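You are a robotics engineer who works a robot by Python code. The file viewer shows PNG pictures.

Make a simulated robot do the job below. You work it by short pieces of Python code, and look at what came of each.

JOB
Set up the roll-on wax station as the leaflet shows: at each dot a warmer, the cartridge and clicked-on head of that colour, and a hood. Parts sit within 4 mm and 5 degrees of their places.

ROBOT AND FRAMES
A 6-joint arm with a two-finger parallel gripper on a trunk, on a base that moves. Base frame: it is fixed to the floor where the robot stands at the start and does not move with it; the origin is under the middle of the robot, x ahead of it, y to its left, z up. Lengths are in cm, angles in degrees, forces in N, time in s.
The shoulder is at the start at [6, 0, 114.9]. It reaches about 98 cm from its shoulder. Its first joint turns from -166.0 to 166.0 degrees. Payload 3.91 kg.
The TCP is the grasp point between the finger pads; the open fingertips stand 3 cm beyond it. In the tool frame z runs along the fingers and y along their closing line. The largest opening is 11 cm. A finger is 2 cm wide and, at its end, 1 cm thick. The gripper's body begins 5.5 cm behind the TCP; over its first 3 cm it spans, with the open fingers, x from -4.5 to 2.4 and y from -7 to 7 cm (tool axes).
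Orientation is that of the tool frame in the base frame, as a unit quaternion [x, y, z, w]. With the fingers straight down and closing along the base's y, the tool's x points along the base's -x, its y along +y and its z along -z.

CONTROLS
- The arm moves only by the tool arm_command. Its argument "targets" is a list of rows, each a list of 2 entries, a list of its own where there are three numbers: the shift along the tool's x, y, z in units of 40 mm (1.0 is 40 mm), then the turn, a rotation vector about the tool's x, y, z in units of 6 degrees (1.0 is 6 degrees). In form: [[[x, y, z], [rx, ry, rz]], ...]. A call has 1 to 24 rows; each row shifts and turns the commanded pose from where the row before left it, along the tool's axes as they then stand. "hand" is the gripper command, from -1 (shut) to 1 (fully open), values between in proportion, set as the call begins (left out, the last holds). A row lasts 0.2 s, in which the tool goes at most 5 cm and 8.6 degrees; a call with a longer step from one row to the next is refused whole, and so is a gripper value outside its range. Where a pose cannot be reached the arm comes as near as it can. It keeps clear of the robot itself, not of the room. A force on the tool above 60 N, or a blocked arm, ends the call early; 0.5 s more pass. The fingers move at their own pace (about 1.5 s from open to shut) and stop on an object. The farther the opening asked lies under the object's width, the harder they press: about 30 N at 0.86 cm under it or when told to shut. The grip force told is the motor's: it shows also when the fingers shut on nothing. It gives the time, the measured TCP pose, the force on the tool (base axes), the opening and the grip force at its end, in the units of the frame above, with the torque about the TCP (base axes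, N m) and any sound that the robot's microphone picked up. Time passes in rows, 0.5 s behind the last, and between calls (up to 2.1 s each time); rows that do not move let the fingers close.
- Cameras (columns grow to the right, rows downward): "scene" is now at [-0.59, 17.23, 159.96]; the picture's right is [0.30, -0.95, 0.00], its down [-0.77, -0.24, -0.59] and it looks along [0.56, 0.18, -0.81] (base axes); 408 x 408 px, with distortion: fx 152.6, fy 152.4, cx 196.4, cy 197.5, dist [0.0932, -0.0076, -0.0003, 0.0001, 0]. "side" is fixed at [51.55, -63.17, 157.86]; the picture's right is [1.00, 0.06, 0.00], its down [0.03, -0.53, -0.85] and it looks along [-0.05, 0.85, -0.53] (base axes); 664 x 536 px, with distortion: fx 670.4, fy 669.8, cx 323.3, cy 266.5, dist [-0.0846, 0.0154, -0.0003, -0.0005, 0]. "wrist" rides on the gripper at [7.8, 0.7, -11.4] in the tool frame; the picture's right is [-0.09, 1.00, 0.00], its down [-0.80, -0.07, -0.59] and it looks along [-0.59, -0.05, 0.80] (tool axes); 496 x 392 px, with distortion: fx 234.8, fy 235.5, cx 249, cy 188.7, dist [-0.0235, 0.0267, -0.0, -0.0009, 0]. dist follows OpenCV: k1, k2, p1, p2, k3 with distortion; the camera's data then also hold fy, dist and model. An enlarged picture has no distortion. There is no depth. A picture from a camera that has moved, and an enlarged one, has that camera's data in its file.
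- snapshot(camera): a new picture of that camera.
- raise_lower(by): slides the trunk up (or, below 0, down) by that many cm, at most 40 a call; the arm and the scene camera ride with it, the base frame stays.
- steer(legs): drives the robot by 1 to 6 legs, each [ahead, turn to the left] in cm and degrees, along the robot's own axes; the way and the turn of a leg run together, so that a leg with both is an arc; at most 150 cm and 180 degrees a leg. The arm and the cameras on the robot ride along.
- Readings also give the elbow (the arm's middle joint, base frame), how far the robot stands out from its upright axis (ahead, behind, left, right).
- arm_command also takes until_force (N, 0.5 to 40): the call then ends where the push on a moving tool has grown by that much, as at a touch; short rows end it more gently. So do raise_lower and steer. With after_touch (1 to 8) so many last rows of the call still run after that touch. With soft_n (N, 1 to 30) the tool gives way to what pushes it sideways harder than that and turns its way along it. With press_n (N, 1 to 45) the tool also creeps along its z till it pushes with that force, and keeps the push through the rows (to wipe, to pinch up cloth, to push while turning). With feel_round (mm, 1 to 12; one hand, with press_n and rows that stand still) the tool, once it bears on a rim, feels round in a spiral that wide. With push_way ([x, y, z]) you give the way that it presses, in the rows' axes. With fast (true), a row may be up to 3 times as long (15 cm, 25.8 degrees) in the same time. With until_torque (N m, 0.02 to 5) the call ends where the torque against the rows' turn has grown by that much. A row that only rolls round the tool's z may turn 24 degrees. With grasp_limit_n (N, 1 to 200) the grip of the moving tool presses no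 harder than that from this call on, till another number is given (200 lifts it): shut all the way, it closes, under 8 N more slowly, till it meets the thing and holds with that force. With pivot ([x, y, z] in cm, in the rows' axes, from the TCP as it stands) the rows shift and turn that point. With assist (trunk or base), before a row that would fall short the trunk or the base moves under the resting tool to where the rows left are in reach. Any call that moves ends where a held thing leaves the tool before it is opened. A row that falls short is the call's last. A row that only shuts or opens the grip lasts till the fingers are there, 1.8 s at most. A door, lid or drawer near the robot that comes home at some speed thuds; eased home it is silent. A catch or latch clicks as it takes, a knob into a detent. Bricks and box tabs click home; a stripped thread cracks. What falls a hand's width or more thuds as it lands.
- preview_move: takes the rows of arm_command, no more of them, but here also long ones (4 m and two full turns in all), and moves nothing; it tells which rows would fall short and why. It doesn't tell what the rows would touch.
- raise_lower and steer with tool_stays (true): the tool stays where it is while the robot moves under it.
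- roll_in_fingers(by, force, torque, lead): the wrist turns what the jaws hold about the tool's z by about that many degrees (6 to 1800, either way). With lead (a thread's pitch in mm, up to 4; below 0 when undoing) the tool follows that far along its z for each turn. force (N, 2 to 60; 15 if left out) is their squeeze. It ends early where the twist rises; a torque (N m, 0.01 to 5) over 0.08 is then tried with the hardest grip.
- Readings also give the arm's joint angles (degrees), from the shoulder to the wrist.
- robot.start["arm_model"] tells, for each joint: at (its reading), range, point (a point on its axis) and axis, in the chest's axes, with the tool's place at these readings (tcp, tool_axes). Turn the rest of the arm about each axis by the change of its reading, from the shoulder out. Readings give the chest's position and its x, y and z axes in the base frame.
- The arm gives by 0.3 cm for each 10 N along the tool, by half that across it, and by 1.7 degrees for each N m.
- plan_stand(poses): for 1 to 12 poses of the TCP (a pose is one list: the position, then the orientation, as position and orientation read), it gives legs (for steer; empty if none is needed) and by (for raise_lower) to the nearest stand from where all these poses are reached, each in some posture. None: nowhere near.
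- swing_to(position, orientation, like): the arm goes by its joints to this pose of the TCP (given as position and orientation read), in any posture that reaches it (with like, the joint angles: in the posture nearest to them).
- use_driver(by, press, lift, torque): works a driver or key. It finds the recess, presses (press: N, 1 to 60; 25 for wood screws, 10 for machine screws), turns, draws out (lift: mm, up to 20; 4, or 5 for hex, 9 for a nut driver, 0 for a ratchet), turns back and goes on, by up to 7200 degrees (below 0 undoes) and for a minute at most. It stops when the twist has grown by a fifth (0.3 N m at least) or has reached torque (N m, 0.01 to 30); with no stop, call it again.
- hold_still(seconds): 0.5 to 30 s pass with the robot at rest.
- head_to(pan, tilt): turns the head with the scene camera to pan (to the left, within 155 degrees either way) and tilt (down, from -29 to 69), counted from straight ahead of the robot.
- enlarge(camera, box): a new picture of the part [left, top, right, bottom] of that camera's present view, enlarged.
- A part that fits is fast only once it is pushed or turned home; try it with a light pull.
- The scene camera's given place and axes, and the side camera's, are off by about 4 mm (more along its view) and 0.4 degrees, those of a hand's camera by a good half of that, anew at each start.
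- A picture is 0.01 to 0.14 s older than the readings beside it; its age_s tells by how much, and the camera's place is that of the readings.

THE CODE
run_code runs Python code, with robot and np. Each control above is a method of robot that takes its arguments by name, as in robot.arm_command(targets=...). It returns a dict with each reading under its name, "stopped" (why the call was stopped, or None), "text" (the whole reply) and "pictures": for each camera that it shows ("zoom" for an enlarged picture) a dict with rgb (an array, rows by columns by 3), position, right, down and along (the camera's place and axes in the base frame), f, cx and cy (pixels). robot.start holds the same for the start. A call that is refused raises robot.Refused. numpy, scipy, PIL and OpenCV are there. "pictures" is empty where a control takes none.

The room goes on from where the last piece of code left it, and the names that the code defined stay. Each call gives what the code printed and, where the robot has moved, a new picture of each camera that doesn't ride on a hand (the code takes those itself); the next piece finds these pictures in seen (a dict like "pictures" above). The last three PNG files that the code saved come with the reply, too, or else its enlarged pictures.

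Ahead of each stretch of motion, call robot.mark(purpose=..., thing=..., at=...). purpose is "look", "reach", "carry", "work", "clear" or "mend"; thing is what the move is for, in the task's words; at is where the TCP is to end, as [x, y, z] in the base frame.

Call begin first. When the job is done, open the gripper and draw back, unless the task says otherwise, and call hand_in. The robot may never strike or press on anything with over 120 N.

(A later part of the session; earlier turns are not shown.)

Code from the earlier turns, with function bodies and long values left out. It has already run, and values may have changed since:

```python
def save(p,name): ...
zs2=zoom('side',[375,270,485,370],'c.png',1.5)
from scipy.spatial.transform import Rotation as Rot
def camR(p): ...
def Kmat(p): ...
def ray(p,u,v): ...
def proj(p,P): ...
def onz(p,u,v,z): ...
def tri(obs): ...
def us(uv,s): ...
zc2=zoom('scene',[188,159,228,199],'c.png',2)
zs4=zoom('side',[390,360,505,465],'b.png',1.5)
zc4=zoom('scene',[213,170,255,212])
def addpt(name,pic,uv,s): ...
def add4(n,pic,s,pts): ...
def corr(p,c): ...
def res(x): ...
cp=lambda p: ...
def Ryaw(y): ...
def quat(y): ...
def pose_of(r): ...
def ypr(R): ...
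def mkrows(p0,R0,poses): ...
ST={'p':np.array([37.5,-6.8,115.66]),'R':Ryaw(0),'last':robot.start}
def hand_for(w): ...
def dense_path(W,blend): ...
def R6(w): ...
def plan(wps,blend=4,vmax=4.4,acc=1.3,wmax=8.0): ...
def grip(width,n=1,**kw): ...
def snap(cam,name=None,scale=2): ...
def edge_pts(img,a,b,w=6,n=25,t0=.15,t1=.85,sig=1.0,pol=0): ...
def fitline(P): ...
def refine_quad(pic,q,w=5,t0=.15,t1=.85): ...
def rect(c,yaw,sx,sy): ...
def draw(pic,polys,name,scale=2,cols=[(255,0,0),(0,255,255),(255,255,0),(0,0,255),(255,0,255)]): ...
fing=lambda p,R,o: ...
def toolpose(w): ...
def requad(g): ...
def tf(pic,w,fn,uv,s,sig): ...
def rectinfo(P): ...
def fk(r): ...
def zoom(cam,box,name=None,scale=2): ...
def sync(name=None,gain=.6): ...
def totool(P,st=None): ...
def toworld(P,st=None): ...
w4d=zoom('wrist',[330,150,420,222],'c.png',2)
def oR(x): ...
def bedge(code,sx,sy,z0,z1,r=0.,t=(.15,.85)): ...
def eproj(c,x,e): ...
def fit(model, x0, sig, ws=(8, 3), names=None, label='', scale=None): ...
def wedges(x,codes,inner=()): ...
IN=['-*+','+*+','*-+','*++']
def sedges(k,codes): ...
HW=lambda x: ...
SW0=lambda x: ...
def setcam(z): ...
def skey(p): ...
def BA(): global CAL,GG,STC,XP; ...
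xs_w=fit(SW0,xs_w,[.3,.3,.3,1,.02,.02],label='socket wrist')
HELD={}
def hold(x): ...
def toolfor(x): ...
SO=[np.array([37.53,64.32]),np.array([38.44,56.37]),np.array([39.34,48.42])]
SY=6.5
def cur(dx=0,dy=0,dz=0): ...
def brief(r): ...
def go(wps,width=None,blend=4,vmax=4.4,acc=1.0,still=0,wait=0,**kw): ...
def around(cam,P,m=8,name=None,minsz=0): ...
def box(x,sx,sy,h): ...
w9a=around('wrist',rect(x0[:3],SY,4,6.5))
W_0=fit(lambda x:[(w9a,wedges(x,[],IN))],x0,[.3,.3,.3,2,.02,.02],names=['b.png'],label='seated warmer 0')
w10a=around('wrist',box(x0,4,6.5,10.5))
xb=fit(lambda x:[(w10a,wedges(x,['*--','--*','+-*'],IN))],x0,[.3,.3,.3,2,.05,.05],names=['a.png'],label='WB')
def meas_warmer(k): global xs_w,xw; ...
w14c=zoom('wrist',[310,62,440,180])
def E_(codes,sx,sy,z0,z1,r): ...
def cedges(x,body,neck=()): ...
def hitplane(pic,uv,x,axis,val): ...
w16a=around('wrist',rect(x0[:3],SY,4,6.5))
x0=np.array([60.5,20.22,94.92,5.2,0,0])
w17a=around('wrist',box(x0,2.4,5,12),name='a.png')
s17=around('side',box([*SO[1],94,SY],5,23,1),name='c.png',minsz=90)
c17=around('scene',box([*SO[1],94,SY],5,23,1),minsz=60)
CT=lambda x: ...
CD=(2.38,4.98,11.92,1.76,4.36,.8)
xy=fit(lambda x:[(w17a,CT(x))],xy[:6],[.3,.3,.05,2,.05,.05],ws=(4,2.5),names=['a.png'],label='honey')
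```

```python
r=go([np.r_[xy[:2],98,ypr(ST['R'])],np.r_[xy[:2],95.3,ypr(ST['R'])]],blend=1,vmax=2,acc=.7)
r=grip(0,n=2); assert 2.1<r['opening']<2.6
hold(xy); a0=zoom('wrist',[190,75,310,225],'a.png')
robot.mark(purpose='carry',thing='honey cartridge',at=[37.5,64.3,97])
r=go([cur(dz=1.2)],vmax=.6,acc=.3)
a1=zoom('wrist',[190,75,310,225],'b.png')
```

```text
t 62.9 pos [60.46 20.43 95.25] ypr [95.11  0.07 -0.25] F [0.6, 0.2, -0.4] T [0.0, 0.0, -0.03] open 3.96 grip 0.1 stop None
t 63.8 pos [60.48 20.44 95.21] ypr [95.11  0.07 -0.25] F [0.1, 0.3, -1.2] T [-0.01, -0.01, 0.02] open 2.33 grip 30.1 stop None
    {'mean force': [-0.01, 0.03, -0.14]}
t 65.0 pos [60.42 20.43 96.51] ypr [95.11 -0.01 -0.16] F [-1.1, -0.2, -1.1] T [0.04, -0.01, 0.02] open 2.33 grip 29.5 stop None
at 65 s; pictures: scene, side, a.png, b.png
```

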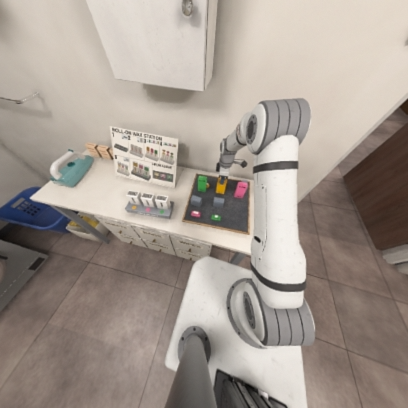

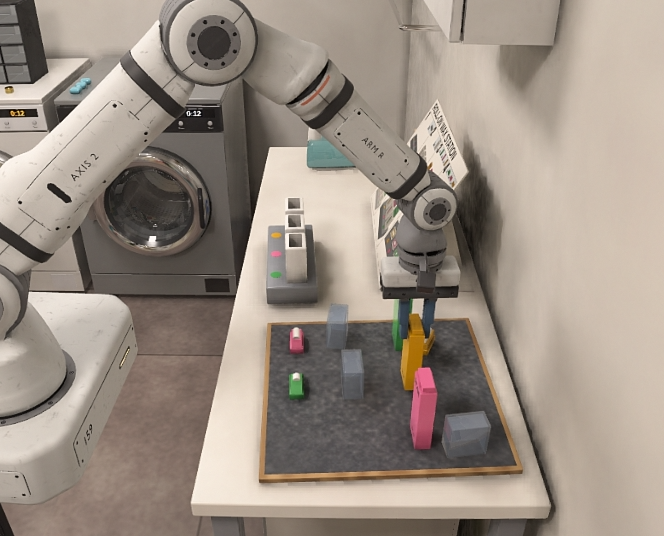

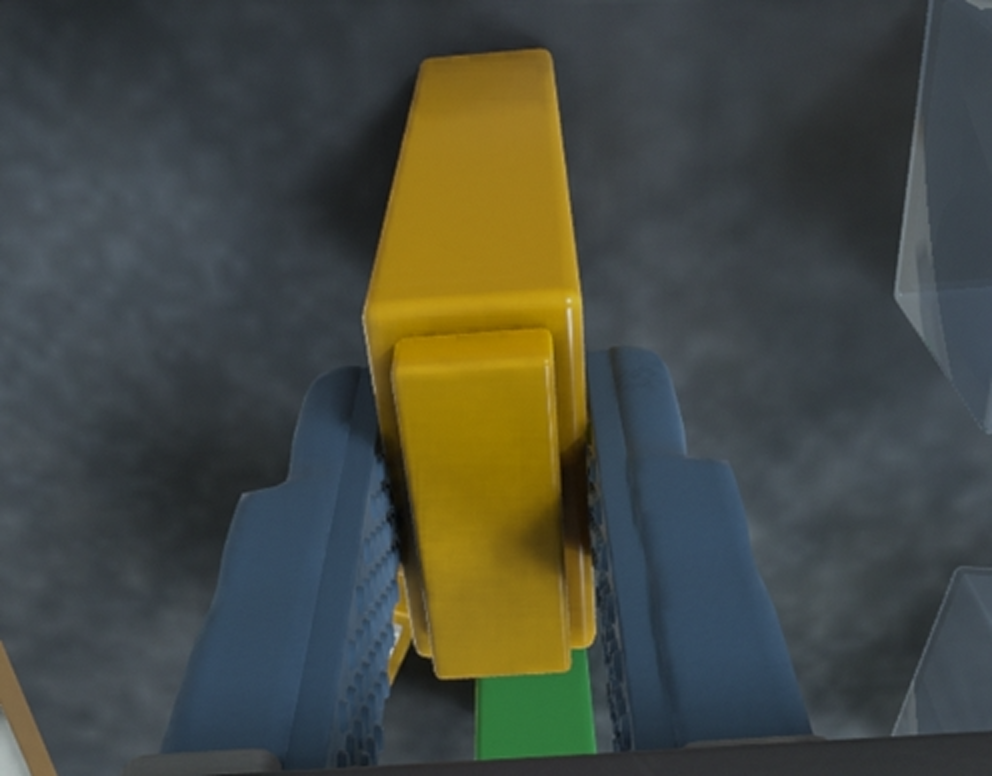

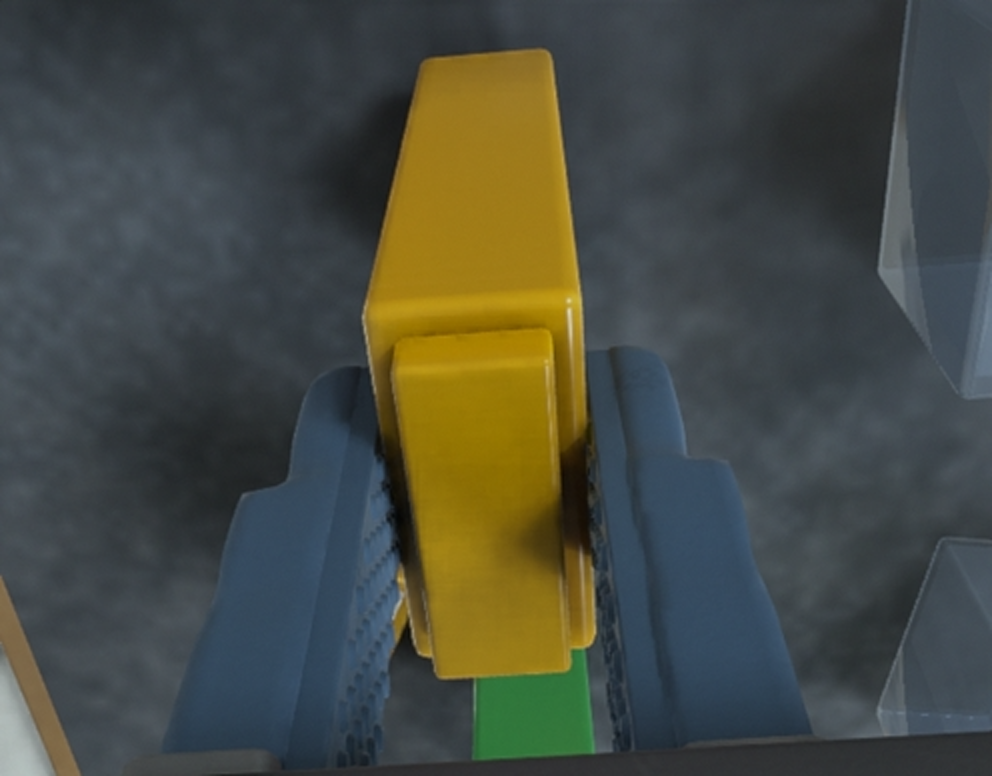

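```python
WP=[np.array([37.5,64.32]),np.array([38.36,56.38]),np.array([39.31,48.5])]; WZ=93.82
def heldx(): return np.r_[toworld(HELD['p']),Rot.from_matrix(ST['R']@HELD['R']).as_euler('zyx',degrees=True)]
CH=lambda x:cedges(x,['*--','--*','+-*',('-*+',(.03,.25)),('+*+',(.03,.25))],['*++'])
xh=fit(lambda x:[(a1,CH(x))],heldx(),[.3,.3,.08,.3,.4,.4],ws=(8,2.5),label='held'); hold(xh); print(HELD['p'])
pre=toolfor([*WP[0],WZ+11.92+.6,SY]); print(pre)
r=go([[60,20.3,103.5,95.3],[52,29,108,95.7],pre+[0,0,2,0,0,0],pre],blend=[4,6,1.8],acc=.6,vmax=4)
def meas_cart(k):
    global xs_w,xw,DD
    wb=zoom('wrist',[190,75,310,225]); wa=zoom('wrist',[205,50,290,117]); wc=zoom('wrist',[180,0,320,110]); s=around('side',box([*WP[k],106,SY],4,6.5,14),minsz=90)
    nb=[bedge(c,2.55,5.17,-1,0,0,t) for c,t in [('*++',(.15,.85)),('-*+',(.4,.9)),('+*+',(.4,.9))]] if k<2 else []
    near=lambda x:wedges(x,[('-*+',(.03,.6)),('+*+',(.03,.6))],['*-+'])
    xs_w=fit(lambda x:[(wa,near(x))],[*WP[k],WZ,SY,0,0],[.3,.3,.05,.3,.02,.02],ws=(6,2.5),names=['a.png'],label='warmer mouth')
    xw=fit(lambda x:[(wb,CH(x)),(wa,cedges(x,['*--',('--*',(.05,.5)),('+-*',(.05,.5))]))],heldx(),[.3,.3,.05,.3,.4,.4],ws=(3,2),names=['b.png'],label='cart wrist')
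    x2=fit(lambda x:[(wb,CH(x)),(s,cedges(x,['*--',('--*',(.05,.7)),('+-*',(.05,.7))]))],xw,[.3,.3,.3,1,1,1],ws=(5,2),names=[None,'c.png'],label='cart both')
    for x in (xw,x2): print('bottom',x[:3]+oR(x)@[0,0,-11.92],'tool',totool(x[:3]))
    DD=xs_w[:3]-(xw[:3]+oR(xw)@[0,0,-11.92]); print('to go',DD)
w18=sync(); meas_cart(0)
```

```text
held [60.49 20.14 96.25  5.02  0.5   0.02] res [-0.1 -0.4 -0.  -0.5  0.9  0. ]
[ 0.11 -0.02  0.25]
[ 37.47  64.43 106.59  96.66  -0.46  -0.16]
t 69.4 pos [ 37.61  64.56 106.56] ypr [96.65 -0.58 -0.21] F [-0.4, -0.1, -0.6] T [0.06, 0.01, -0.01] open 2.33 grip 30.0 stop None
meas-cmd [ 0.11  0.09 -0.  ] [-0.02 -0.16 -0.09] each [ 0.04  0.04 -0.03] [ 0.01  0.01 -0.05] [-0.05 -0.05  0.08]
est [ 37.53  64.49 106.59] [96.64 -0.58 -0.23]
warmer mouth [37.43 64.21 93.81  6.44  0.    0.  ] res [ 0.1 -0.4  0. ]
cart wrist [ 37.57  64.34 106.35   6.49   0.01   0.16] res [ 0.2 -0.   0.3 -0.1  0.  -0.  -0.3 -0.3  0.1]
cart both [ 37.55  64.43 106.25   6.76  -0.76  -0.14] res [ 0.1 -0.1 -0.8 -0.3  0.2  0.   0.2  0.5  0.8]
bottom [37.57 64.37 94.43] tool [ 0.15 -0.02  0.24]
bottom [37.7  64.4  94.33] tool [ 0.06 -0.    0.34]
to go [-0.14 -0.16 -0.62]
at 69 s; pictures: scene, side, a.png, b.png, c.png
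```

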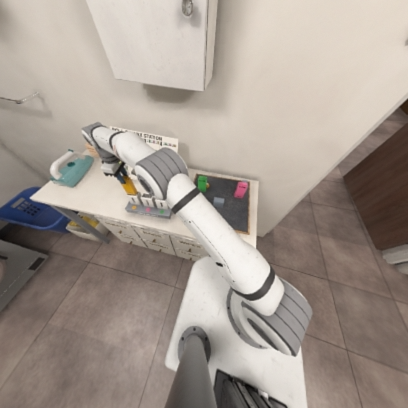

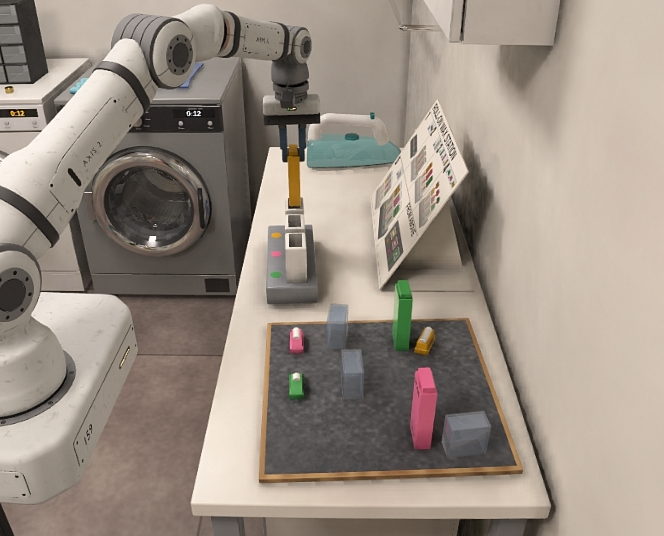

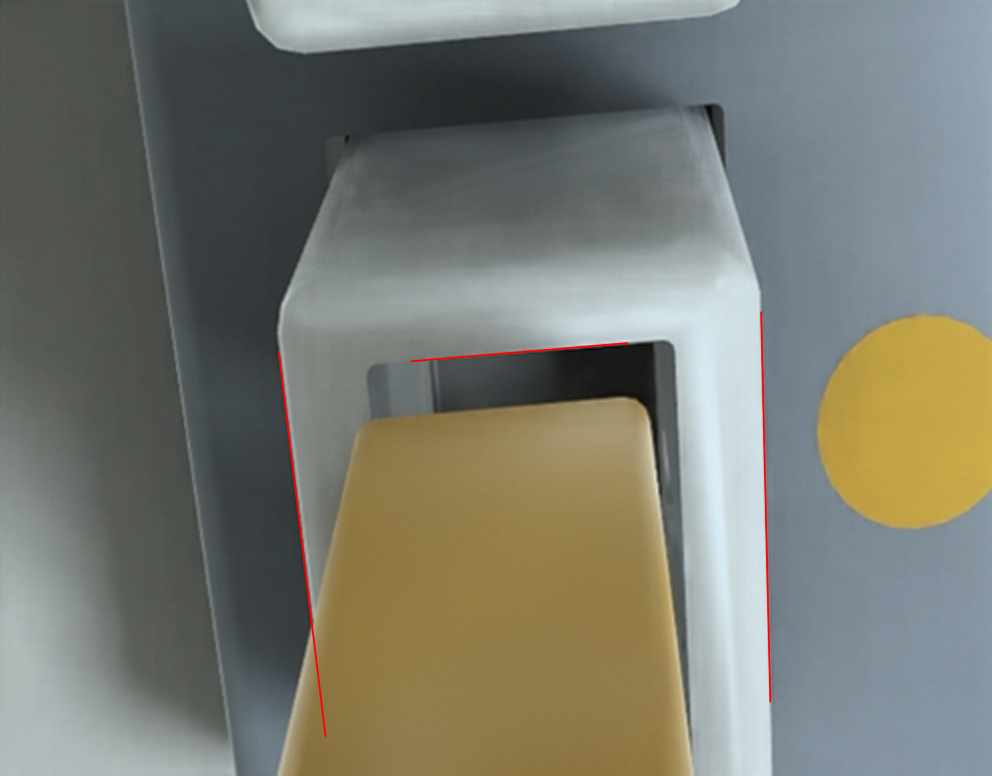

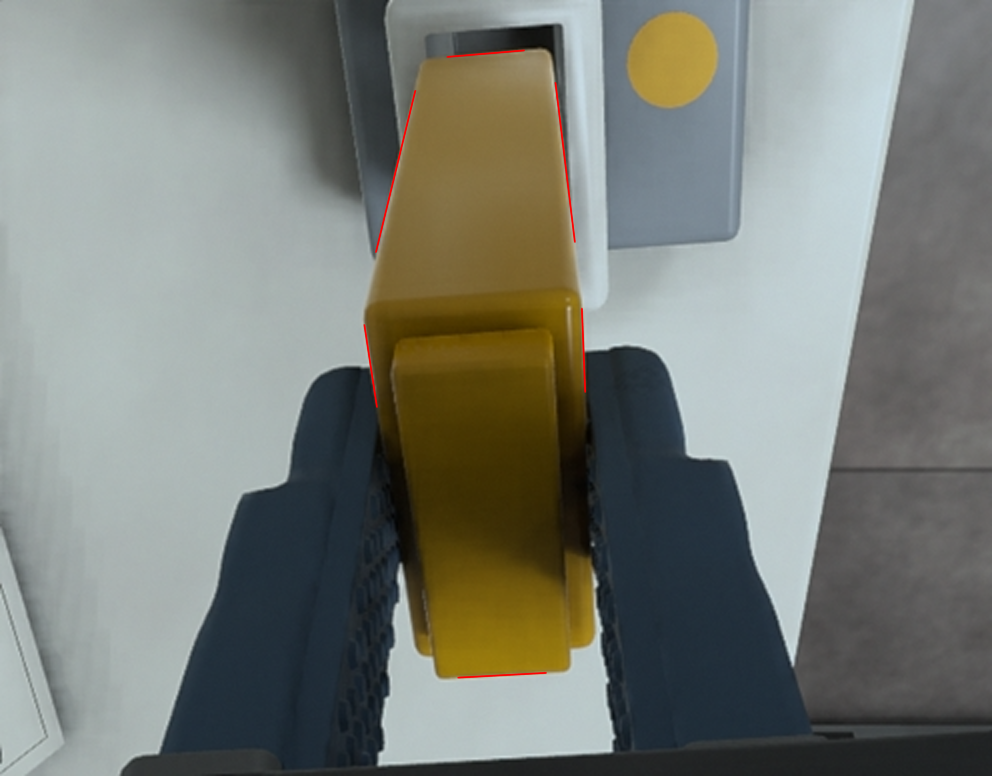

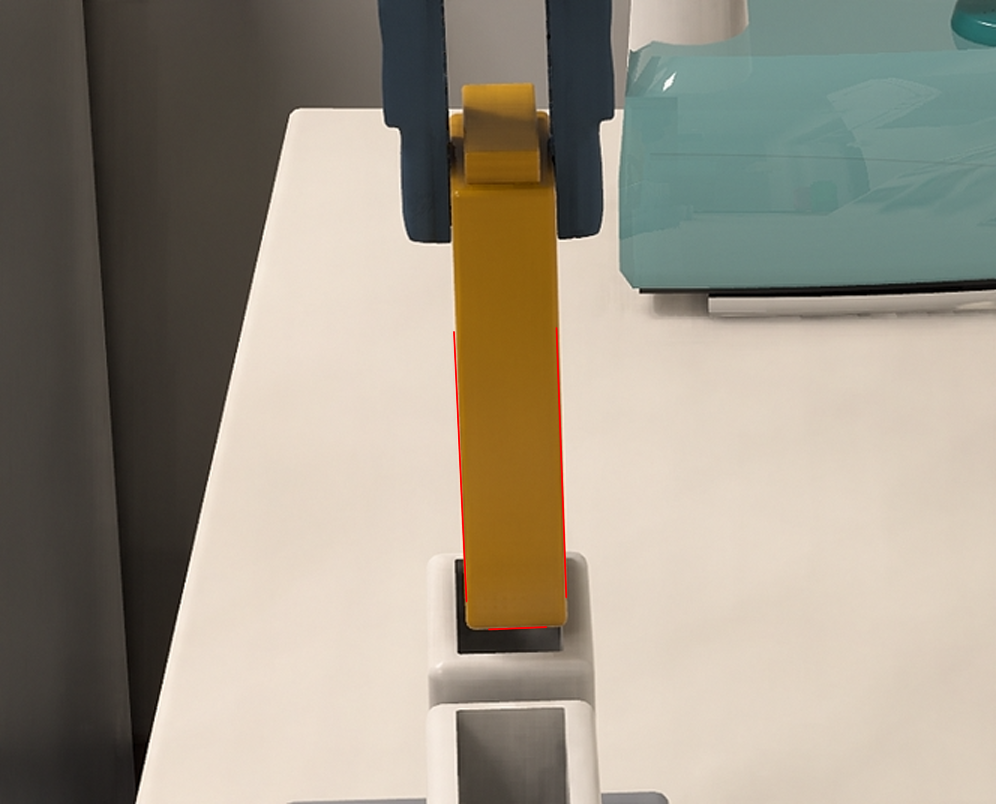

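```python
def slide(dxy,steps,dxy2=None,**kw):
    # straight down by the given row lengths; the sideways correction runs in the first two rows
    z=np.cumsum(steps); dxy=np.array(dxy,float); dxy2=dxy if dxy2 is None else np.array(dxy2,float)
    P=[ST['p']+np.r_[min(1,(i+1)/2)*dxy+(dxy2-dxy)*zz/z[-1],-zz] for i,zz in enumerate(z)]
    r=robot.arm_command(targets=mkrows(ST['p'],ST['R'],[(p,ST['R']) for p in P]),**kw); ST['last']=r; brief(r)
    if r['stopped']:
        zz=r['position'][2]; k=np.argmin([abs(p[2]-zz) for p in P]); ST['p']=np.r_[P[k][:2],zz]
    else: ST['p']=P[-1]
    return r
hold(xw)
CS=[.08,.15,.2,.25,.25,.3,.4]+[.5]*15+[.4,.3]; print(sum(CS), ST['p'][2]-sum(CS)-3)
r=slide([-.15,-.18],CS,[-.11,-.18],until_force=6); print(heldx())
w19=sync('a.png',gain=.4); around('side',box([*WP[0],100,SY],4,6.5,14),minsz=90,name='b.png');
```

```text
9.83 93.75835322133238
t 75.1 pos [37.47 64.28 97.1 ] ypr [96.65 -0.58 -0.21] F [0.1, -0.5, 0.5] T [0.02, 0.03, 0.03] open 2.33 grip 29.9 stop stopped in row 24: the force on the tool changed by as much as was ask
[37.46 64.16 96.86  6.49  0.01  0.16]
meas-cmd [0.08 0.02 0.01] [ 0.02 -0.    0.05] each [-0.03 -0.05 -0.01] [-0.02  0.08 -0.06] [ 0.05 -0.04  0.06]
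est [37.45 64.31 97.1 ] [96.65 -0.59 -0.2 ]
at 75 s; pictures: scene, side, a.png, b.png
```

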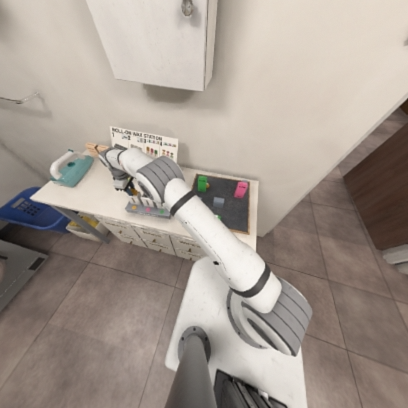

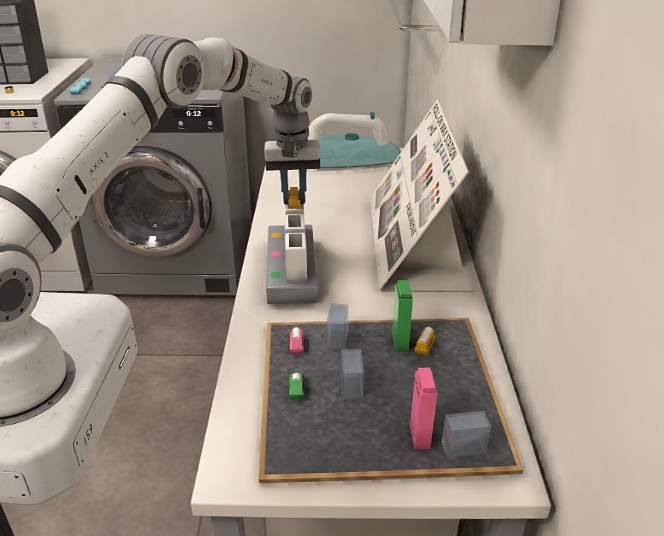

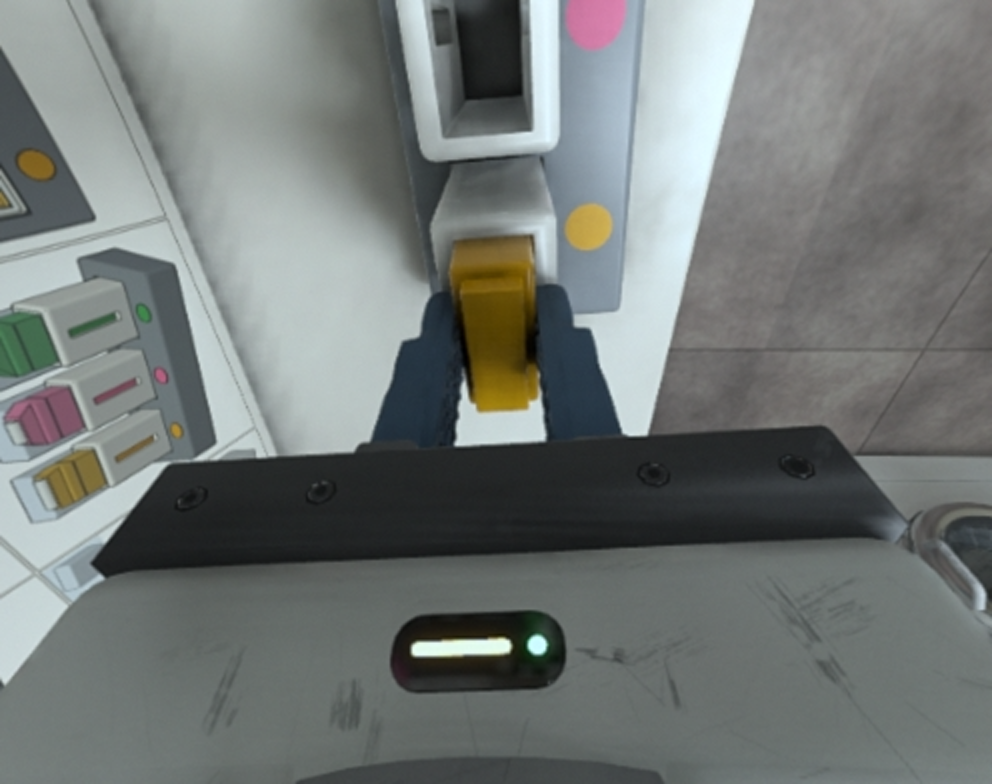

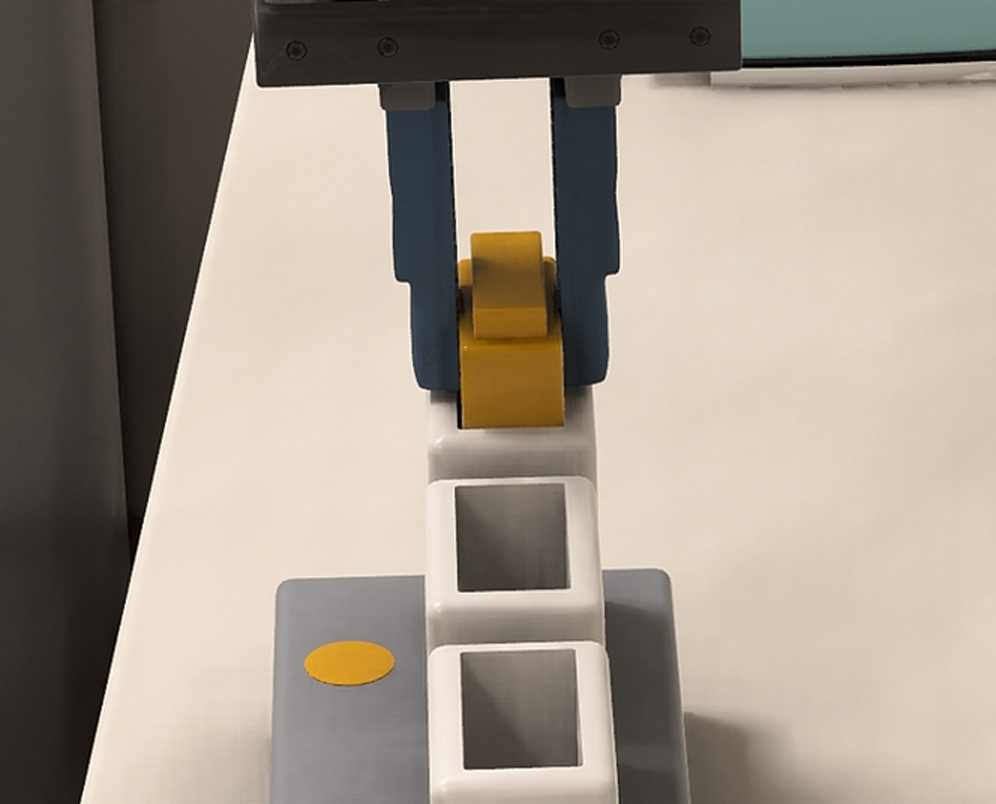

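```python
robot.mark(purpose='clear',thing='honey cartridge',at=[37.45,64.3,101.3])
r=go([cur(dz=4.2)],width=4.0,wait=2,vmax=3)
w20=sync(); x0=np.array([*WP[0],96.86,SY,0,0]); w20a=around('wrist',box(x0,4,6.5,3))
CTOP=lambda x:cedges(x,['-*+','+*+',('--*',(.85,.97)),('+-*',(.85,.97))],['*++'])
C_0=fit(lambda x:[(w20a,CTOP(x))],x0,[.3,.3,.05,2,.02,.02],names=['b.png'],label='seated honey')
xp=fit(lambda x:[(zs4,cedges(x,['-+*','-*-','+-*','*--'],['*++'])),(zc4,cedges(x,['-+*','-*-'],['+*+']))],[61.55,8.75,94.95,5.2,0,0],[.3,.3,.05,2,.02,.02],label='rose fixed')
robot.mark(purpose='reach',thing='rose cartridge',at=[*xp[:2],95.3])
r=go([[46,35,103,96],[*xp[:2],102.5,90+xp[3]],[*xp[:2],99,90+xp[3]]],blend=[8,3.5])
w21=sync(); w21a=around('wrist',box(xp,2.4,5,12))
xp=fit(lambda x:[(w21a,CT(x))],xp,[.3,.3,.05,2,.05,.05],ws=(8,2.5),names=['a.png'],label='rose')
w21h=around('wrist',box([68,6.9,88.6,-80],3.3,5.8,5.7))
```

```text
t 76.9 pos [ 37.46  64.23 101.11] ypr [96.65 -0.58 -0.21] F [0.8, 0.8, 0.3] T [-0.04, 0.02, 0.01] open 4.06 grip 0.0 stop None
meas-cmd [ 0.01 -0.02 -0.12] [-0.02 -0.02  0.02] each [-0.   -0.06 -0.08] [-0.09  0.06 -0.07] [ 0.1  -0.    0.15]
est [ 37.46  64.3  101.23] [96.64 -0.6  -0.18]
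seated honey [37.53 64.09 96.95  5.67  0.   -0.  ] res [-1.6  1.7 -1.   2.8 -0.3]
rose fixed [61.58  8.69 94.97  5.72  0.   -0.  ] res [ 0.1 -0.2  0.2  0.3 -1.   0.4 -0.8 -0.1]
t 81.2 pos [61.43  8.54 99.  ] ypr [95.68 -0.08  0.08] F [-0.1, 0.4, 0.5] T [0.01, -0.01, 0.0] open 4.06 grip 0.1 stop None
meas-cmd [-0.08 -0.09 -0.02] [-0.04 -0.06  0.08] each [-0.07 -0.05  0.02] [-0.01  0.05 -0.06] [0.08 0.   0.04]
est [61.54  8.63 98.99] [95.69 -0.05  0.07]
rose [61.54  8.74 95.04  4.82 -0.   -0.01] res [ 0.1 -0.4  0.5 -1.3  0.6 -0.4]
at 81 s; pictures: scene, side, b.png, a.png
```

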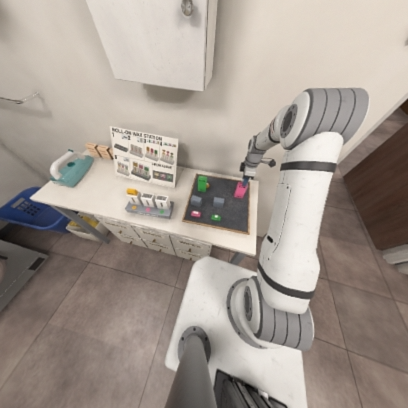

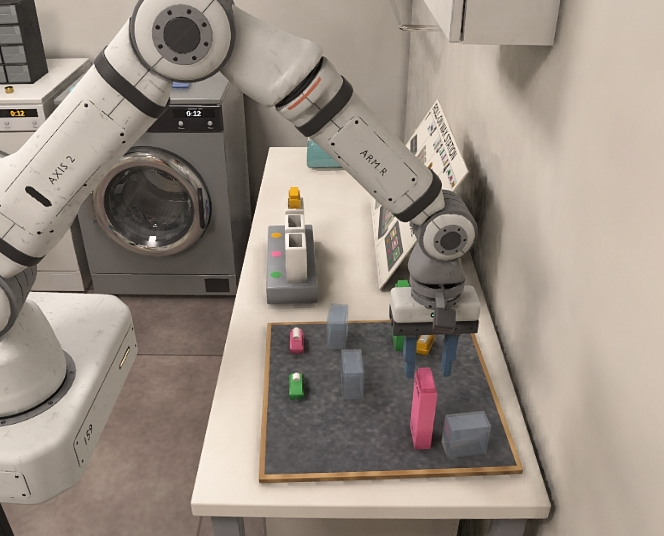

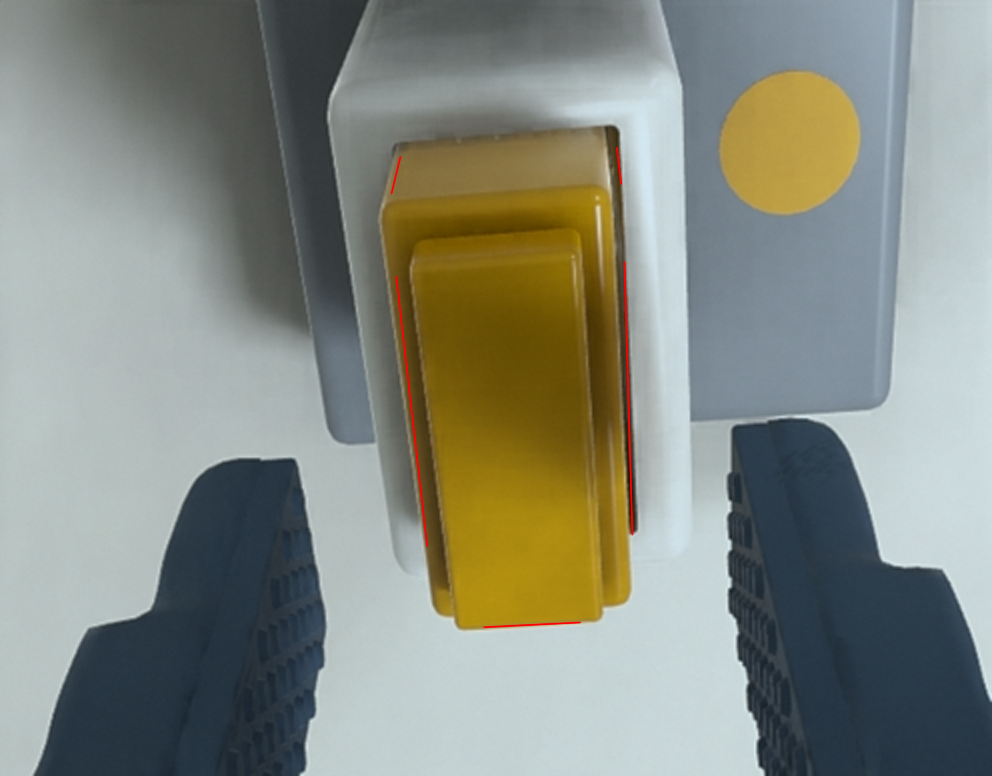

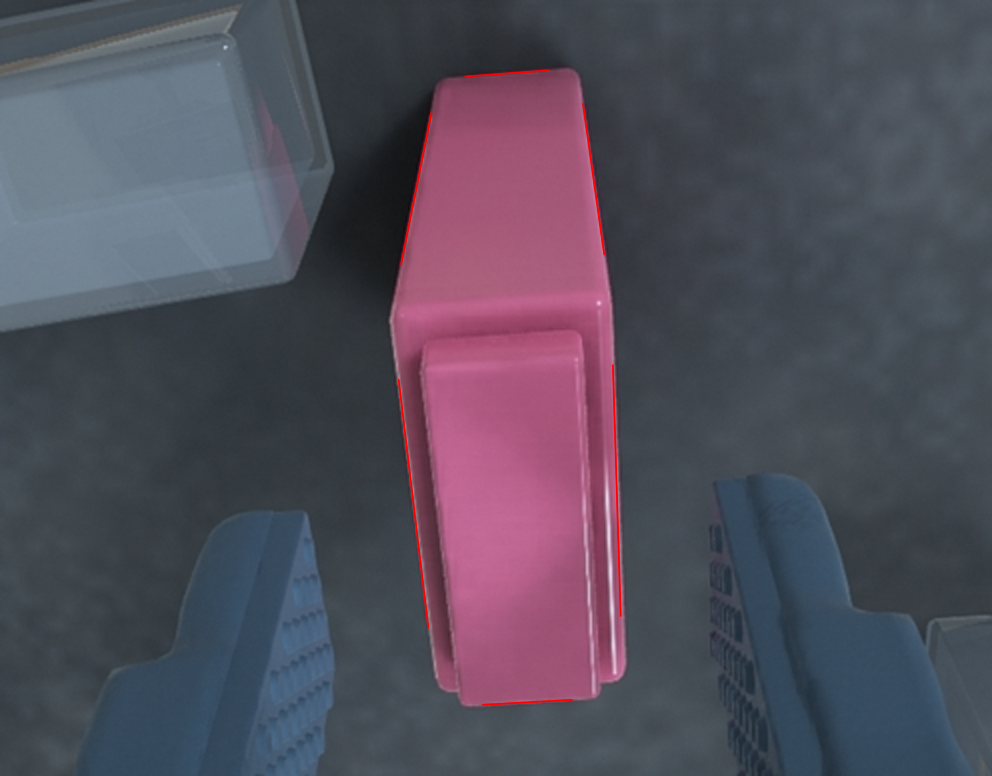

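```python
r=go([[61.55,8.68,98,95.4],[61.55,8.68,95.25,95.4]],blend=1,vmax=2,acc=.7)
r=grip(0,n=2); assert 2.1<r['opening']<2.6
hold(np.array([61.55,8.7,95,5.3,0,0])); a1=zoom('wrist',[190,75,310,225])
xh=fit(lambda x:[(a1,CH(x))],heldx(),[.3,.3,.08,.3,.4,.4],ws=(8,2.5),label='held'); hold(xh); print(HELD['p'])
def pre_cart(k):
    R=R6([0,0,0,96.5,-.15,-.05]); b=HELD['p']+HELD['R']@[0,0,-11.92]
    return np.r_[np.array([*WP[k],WZ+.6])-R@b,96.5,-.15,-.05]
pre=pre_cart(1); print(pre)
robot.mark(purpose='carry',thing='rose cartridge',at=[*WP[1],97.1])
r=go([[61.3,8.8,102.5,95.4],[50,30,108,95.8],pre+[0,0,2,0,0,0],pre],blend=[4,6,1.8],acc=.6,vmax=4.2)
w22=sync(); meas_cart(1)
```

```text
t 82.5 pos [61.57  8.72 95.15] ypr [95.68 -0.16  0.01] F [-0.1, 0.4, -0.3] T [0.01, 0.04, 0.0] open 4.06 grip 0.1 stop None
t 83.7 pos [61.58  8.72 95.13] ypr [95.19 -0.16  0.01] F [0.2, 0.0, 0.2] T [-0.01, -0.04, 0.0] open 2.32 grip 30.0 stop None
    {'mean force': [0.18, 0.09, 0.16]}
held [61.55  8.75 95.12  5.28  0.19 -0.02] res [-0.  -0.4  0.2 -0.7  1.   0.1]
[-0.06 -0.01  0.13]
[ 38.36  56.33 106.47  96.5   -0.15  -0.05]
t 88.6 pos [ 38.41  56.37 106.4 ] ypr [96.65 -0.08  0.09] F [0.2, 0.8, -0.5] T [0.03, -0.03, -0.01] open 2.32 grip 30.0 stop None
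meas-cmd [0.02 0.08 0.01] [0.16 0.03 0.15] each [ 0.03 -0.04 -0.08] [-0.07  0.05  0.  ] [ 0.04 -0.01  0.07]
est [ 38.38  56.38 106.48] [96.63 -0.13  0.07]
warmer mouth [38.34 56.29 93.83  6.49 -0.   -0.  ] res [-0.3  0.2  0. ]
cart wrist [ 38.39  56.43 106.35   6.57   0.18   0.14] res [ 0.3  1.   0.2 -1.3  0.5  0.2 -0.2 -0.5 -0.1]
cart both [ 38.37  56.56 106.2    6.69  -0.15  -0.42] res [-0.1 -0.4  0.3 -1.8  1.  -0.3  0.6  0.1  0.3]
bottom [38.35 56.46 94.43] tool [-0.05 -0.02  0.13]
bottom [38.41 56.48 94.28] tool [-0.19 -0.02  0.27]
to go [-0.02 -0.17 -0.59]
at 89 s; pictures: scene, side, a.png, b.png, c.png
```

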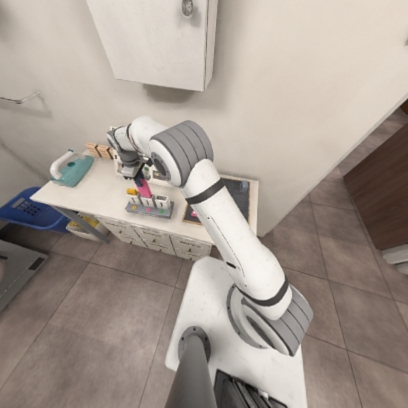

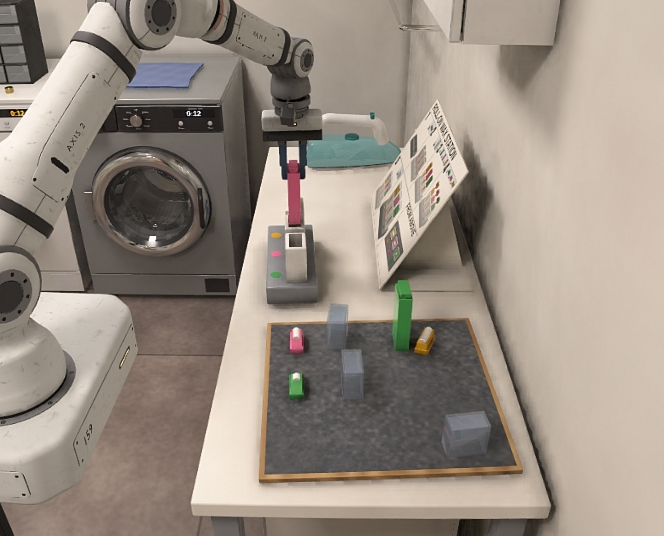

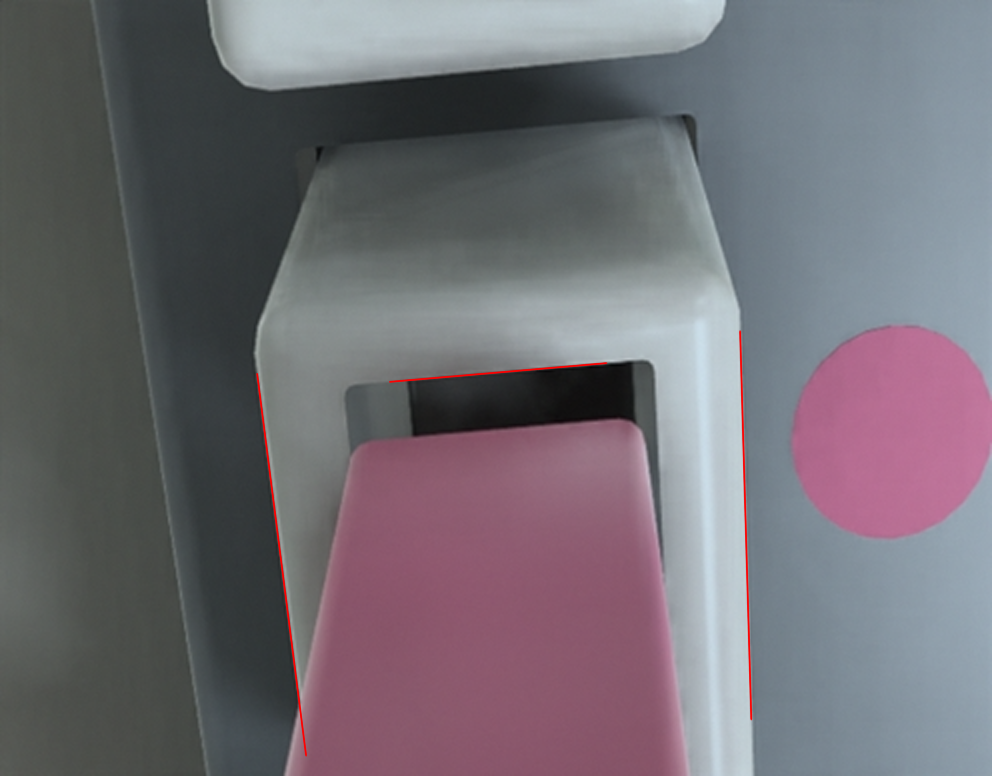

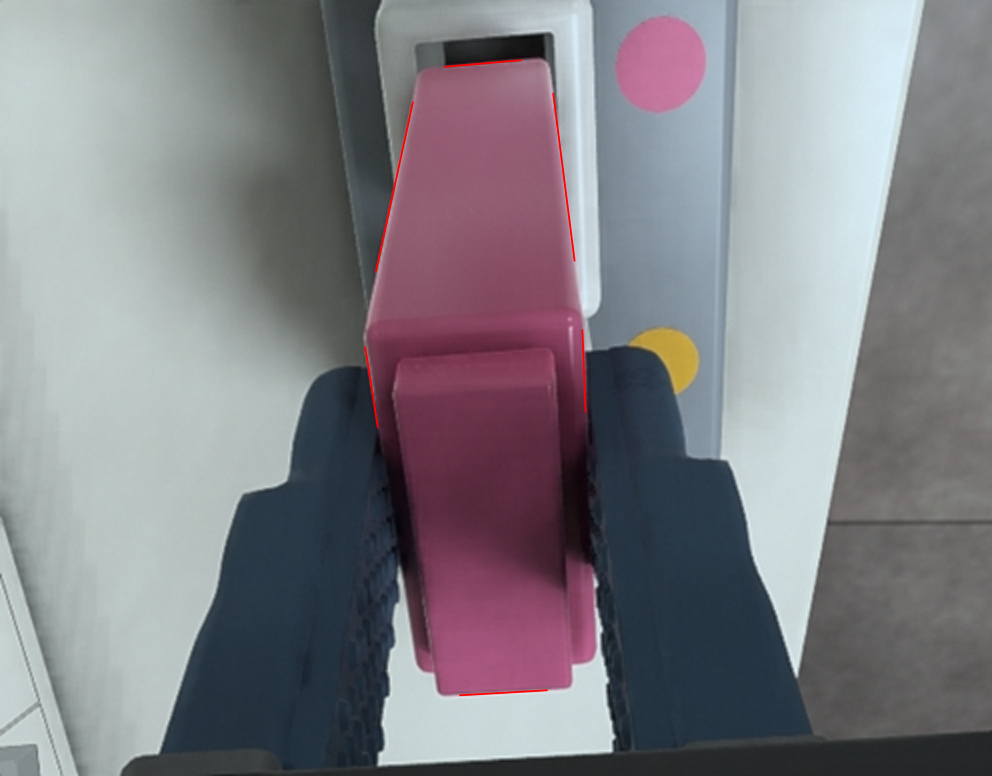

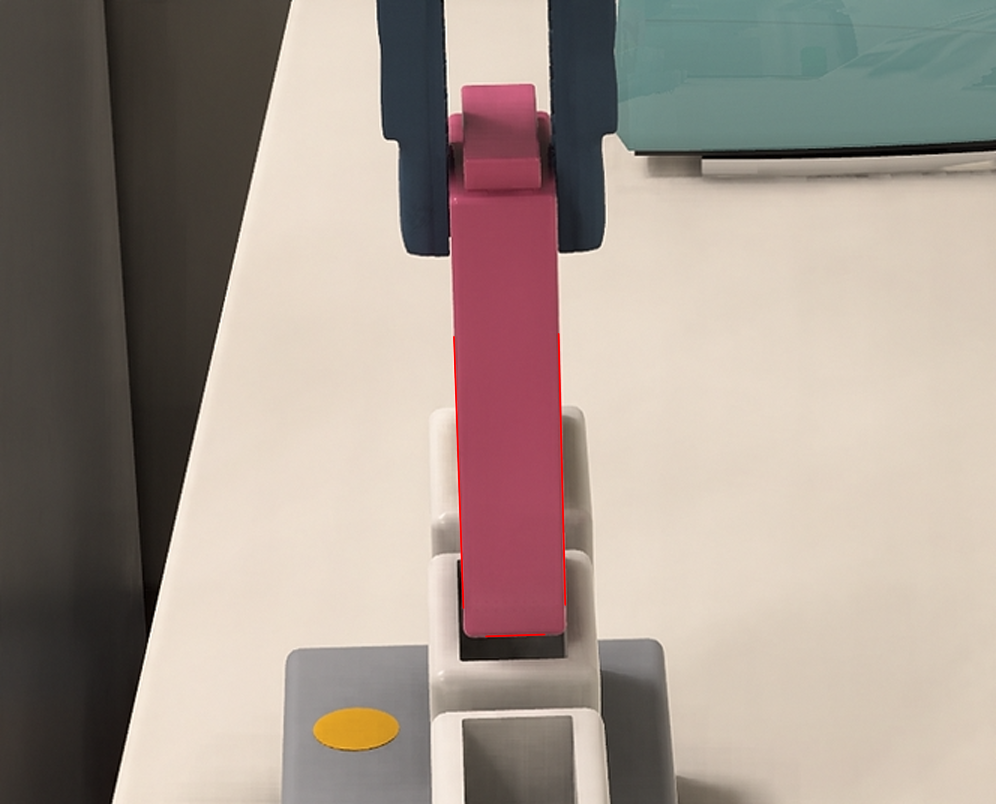

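```python
hold(xw)
r=slide([-.04,-.11],CS,until_force=6); print(heldx())
```

```text
t 94.2 pos [38.42 56.25 96.9 ] ypr [96.65 -0.15  0.17] F [-0.6, -0.4, 0.4] T [0.0, -0.04, 0.04] open 2.32 grip 30.1 stop stopped in row 24: the force on the tool changed by as much as was ask
[38.35 56.32 96.77  6.57  0.18  0.14]
at 94 s; pictures: scene, side
```

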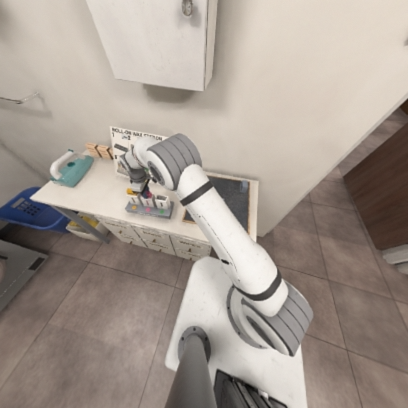

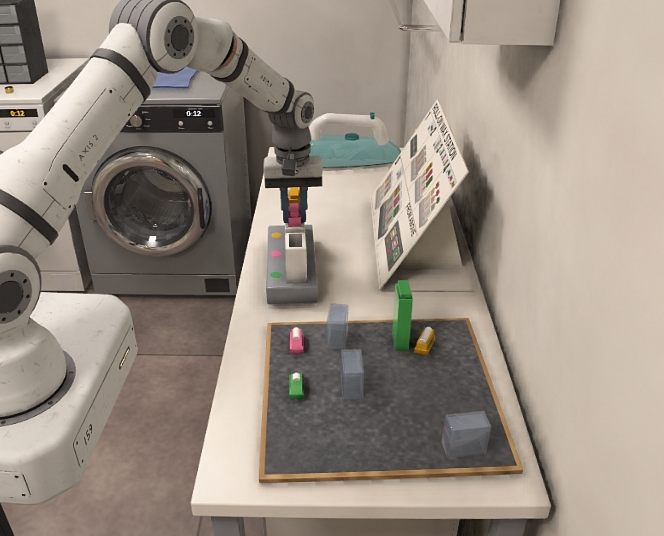

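```python
robot.mark(purpose='clear',thing='rose cartridge',at=[38.35,56.3,101.2])
r=go([cur(dz=4.3)],width=4.0,wait=2,vmax=3)
w23=sync(); x0=np.array([*WP[1],96.86,SY,0,0]); w23a=around('wrist',box(x0,4,6.5,3),name='b.png')
xg=np.array([59.42,31.66,94.97,5.2,0,0])
robot.mark(purpose='reach',thing='aloe cartridge',at=[*xg[:2],95.3])
r=go([[46,46,102.5,96],[*xg[:2],102,95.2],[*xg[:2],99,95.2]],blend=[6,3])
w24=sync(); w24a=around('wrist',box(xg,2.4,5,12))
xg=fit(lambda x:[(w24a,CT(x))],xg,[.3,.3,.05,2,.05,.05],ws=(8,2.5),names=['a.png'],label='aloe')
w24h=around('wrist',box([63.5,31,85.8,-20],2.4,5,2.8),name='c.png',minsz=70)
```

```text
t 96.2 pos [ 38.4   56.19 101.31] ypr [96.65 -0.15  0.17] F [-0.6, 0.0, 0.2] T [-0.02, -0.02, 0.02] open 4.0 grip 0.0 stop None
meas-cmd [0.05 0.08 0.09] [ 0.02 -0.04  0.09] each [ 0.02 -0.15  0.02] [-0.02  0.16 -0.07] [ 0.   -0.01  0.05]
est [ 38.36  56.31 101.26] [96.64 -0.16  0.14]
t 99.2 pos [59.41 31.47 99.11] ypr [95.11  0.32 -0.18] F [0.0, 0.5, 0.1] T [0.0, -0.01, 0.0] open 4.0 grip 0.1 stop None
meas-cmd [-0.04 -0.23  0.16] [-0.05  0.38 -0.17] each [ 0.03  0.04 -0.05] [-0.13 -0.06 -0.05] [0.1  0.02 0.11]
est [59.4  31.52 99.1 ] [95.16  0.3  -0.14]
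aloe [59.35 31.71 94.97  5.46 -0.    0.01] res [-0.3 -0.3  0.5 -1.2  1.   0.2]
at 99 s; pictures: scene, side, b.png, a.png, c.png
```

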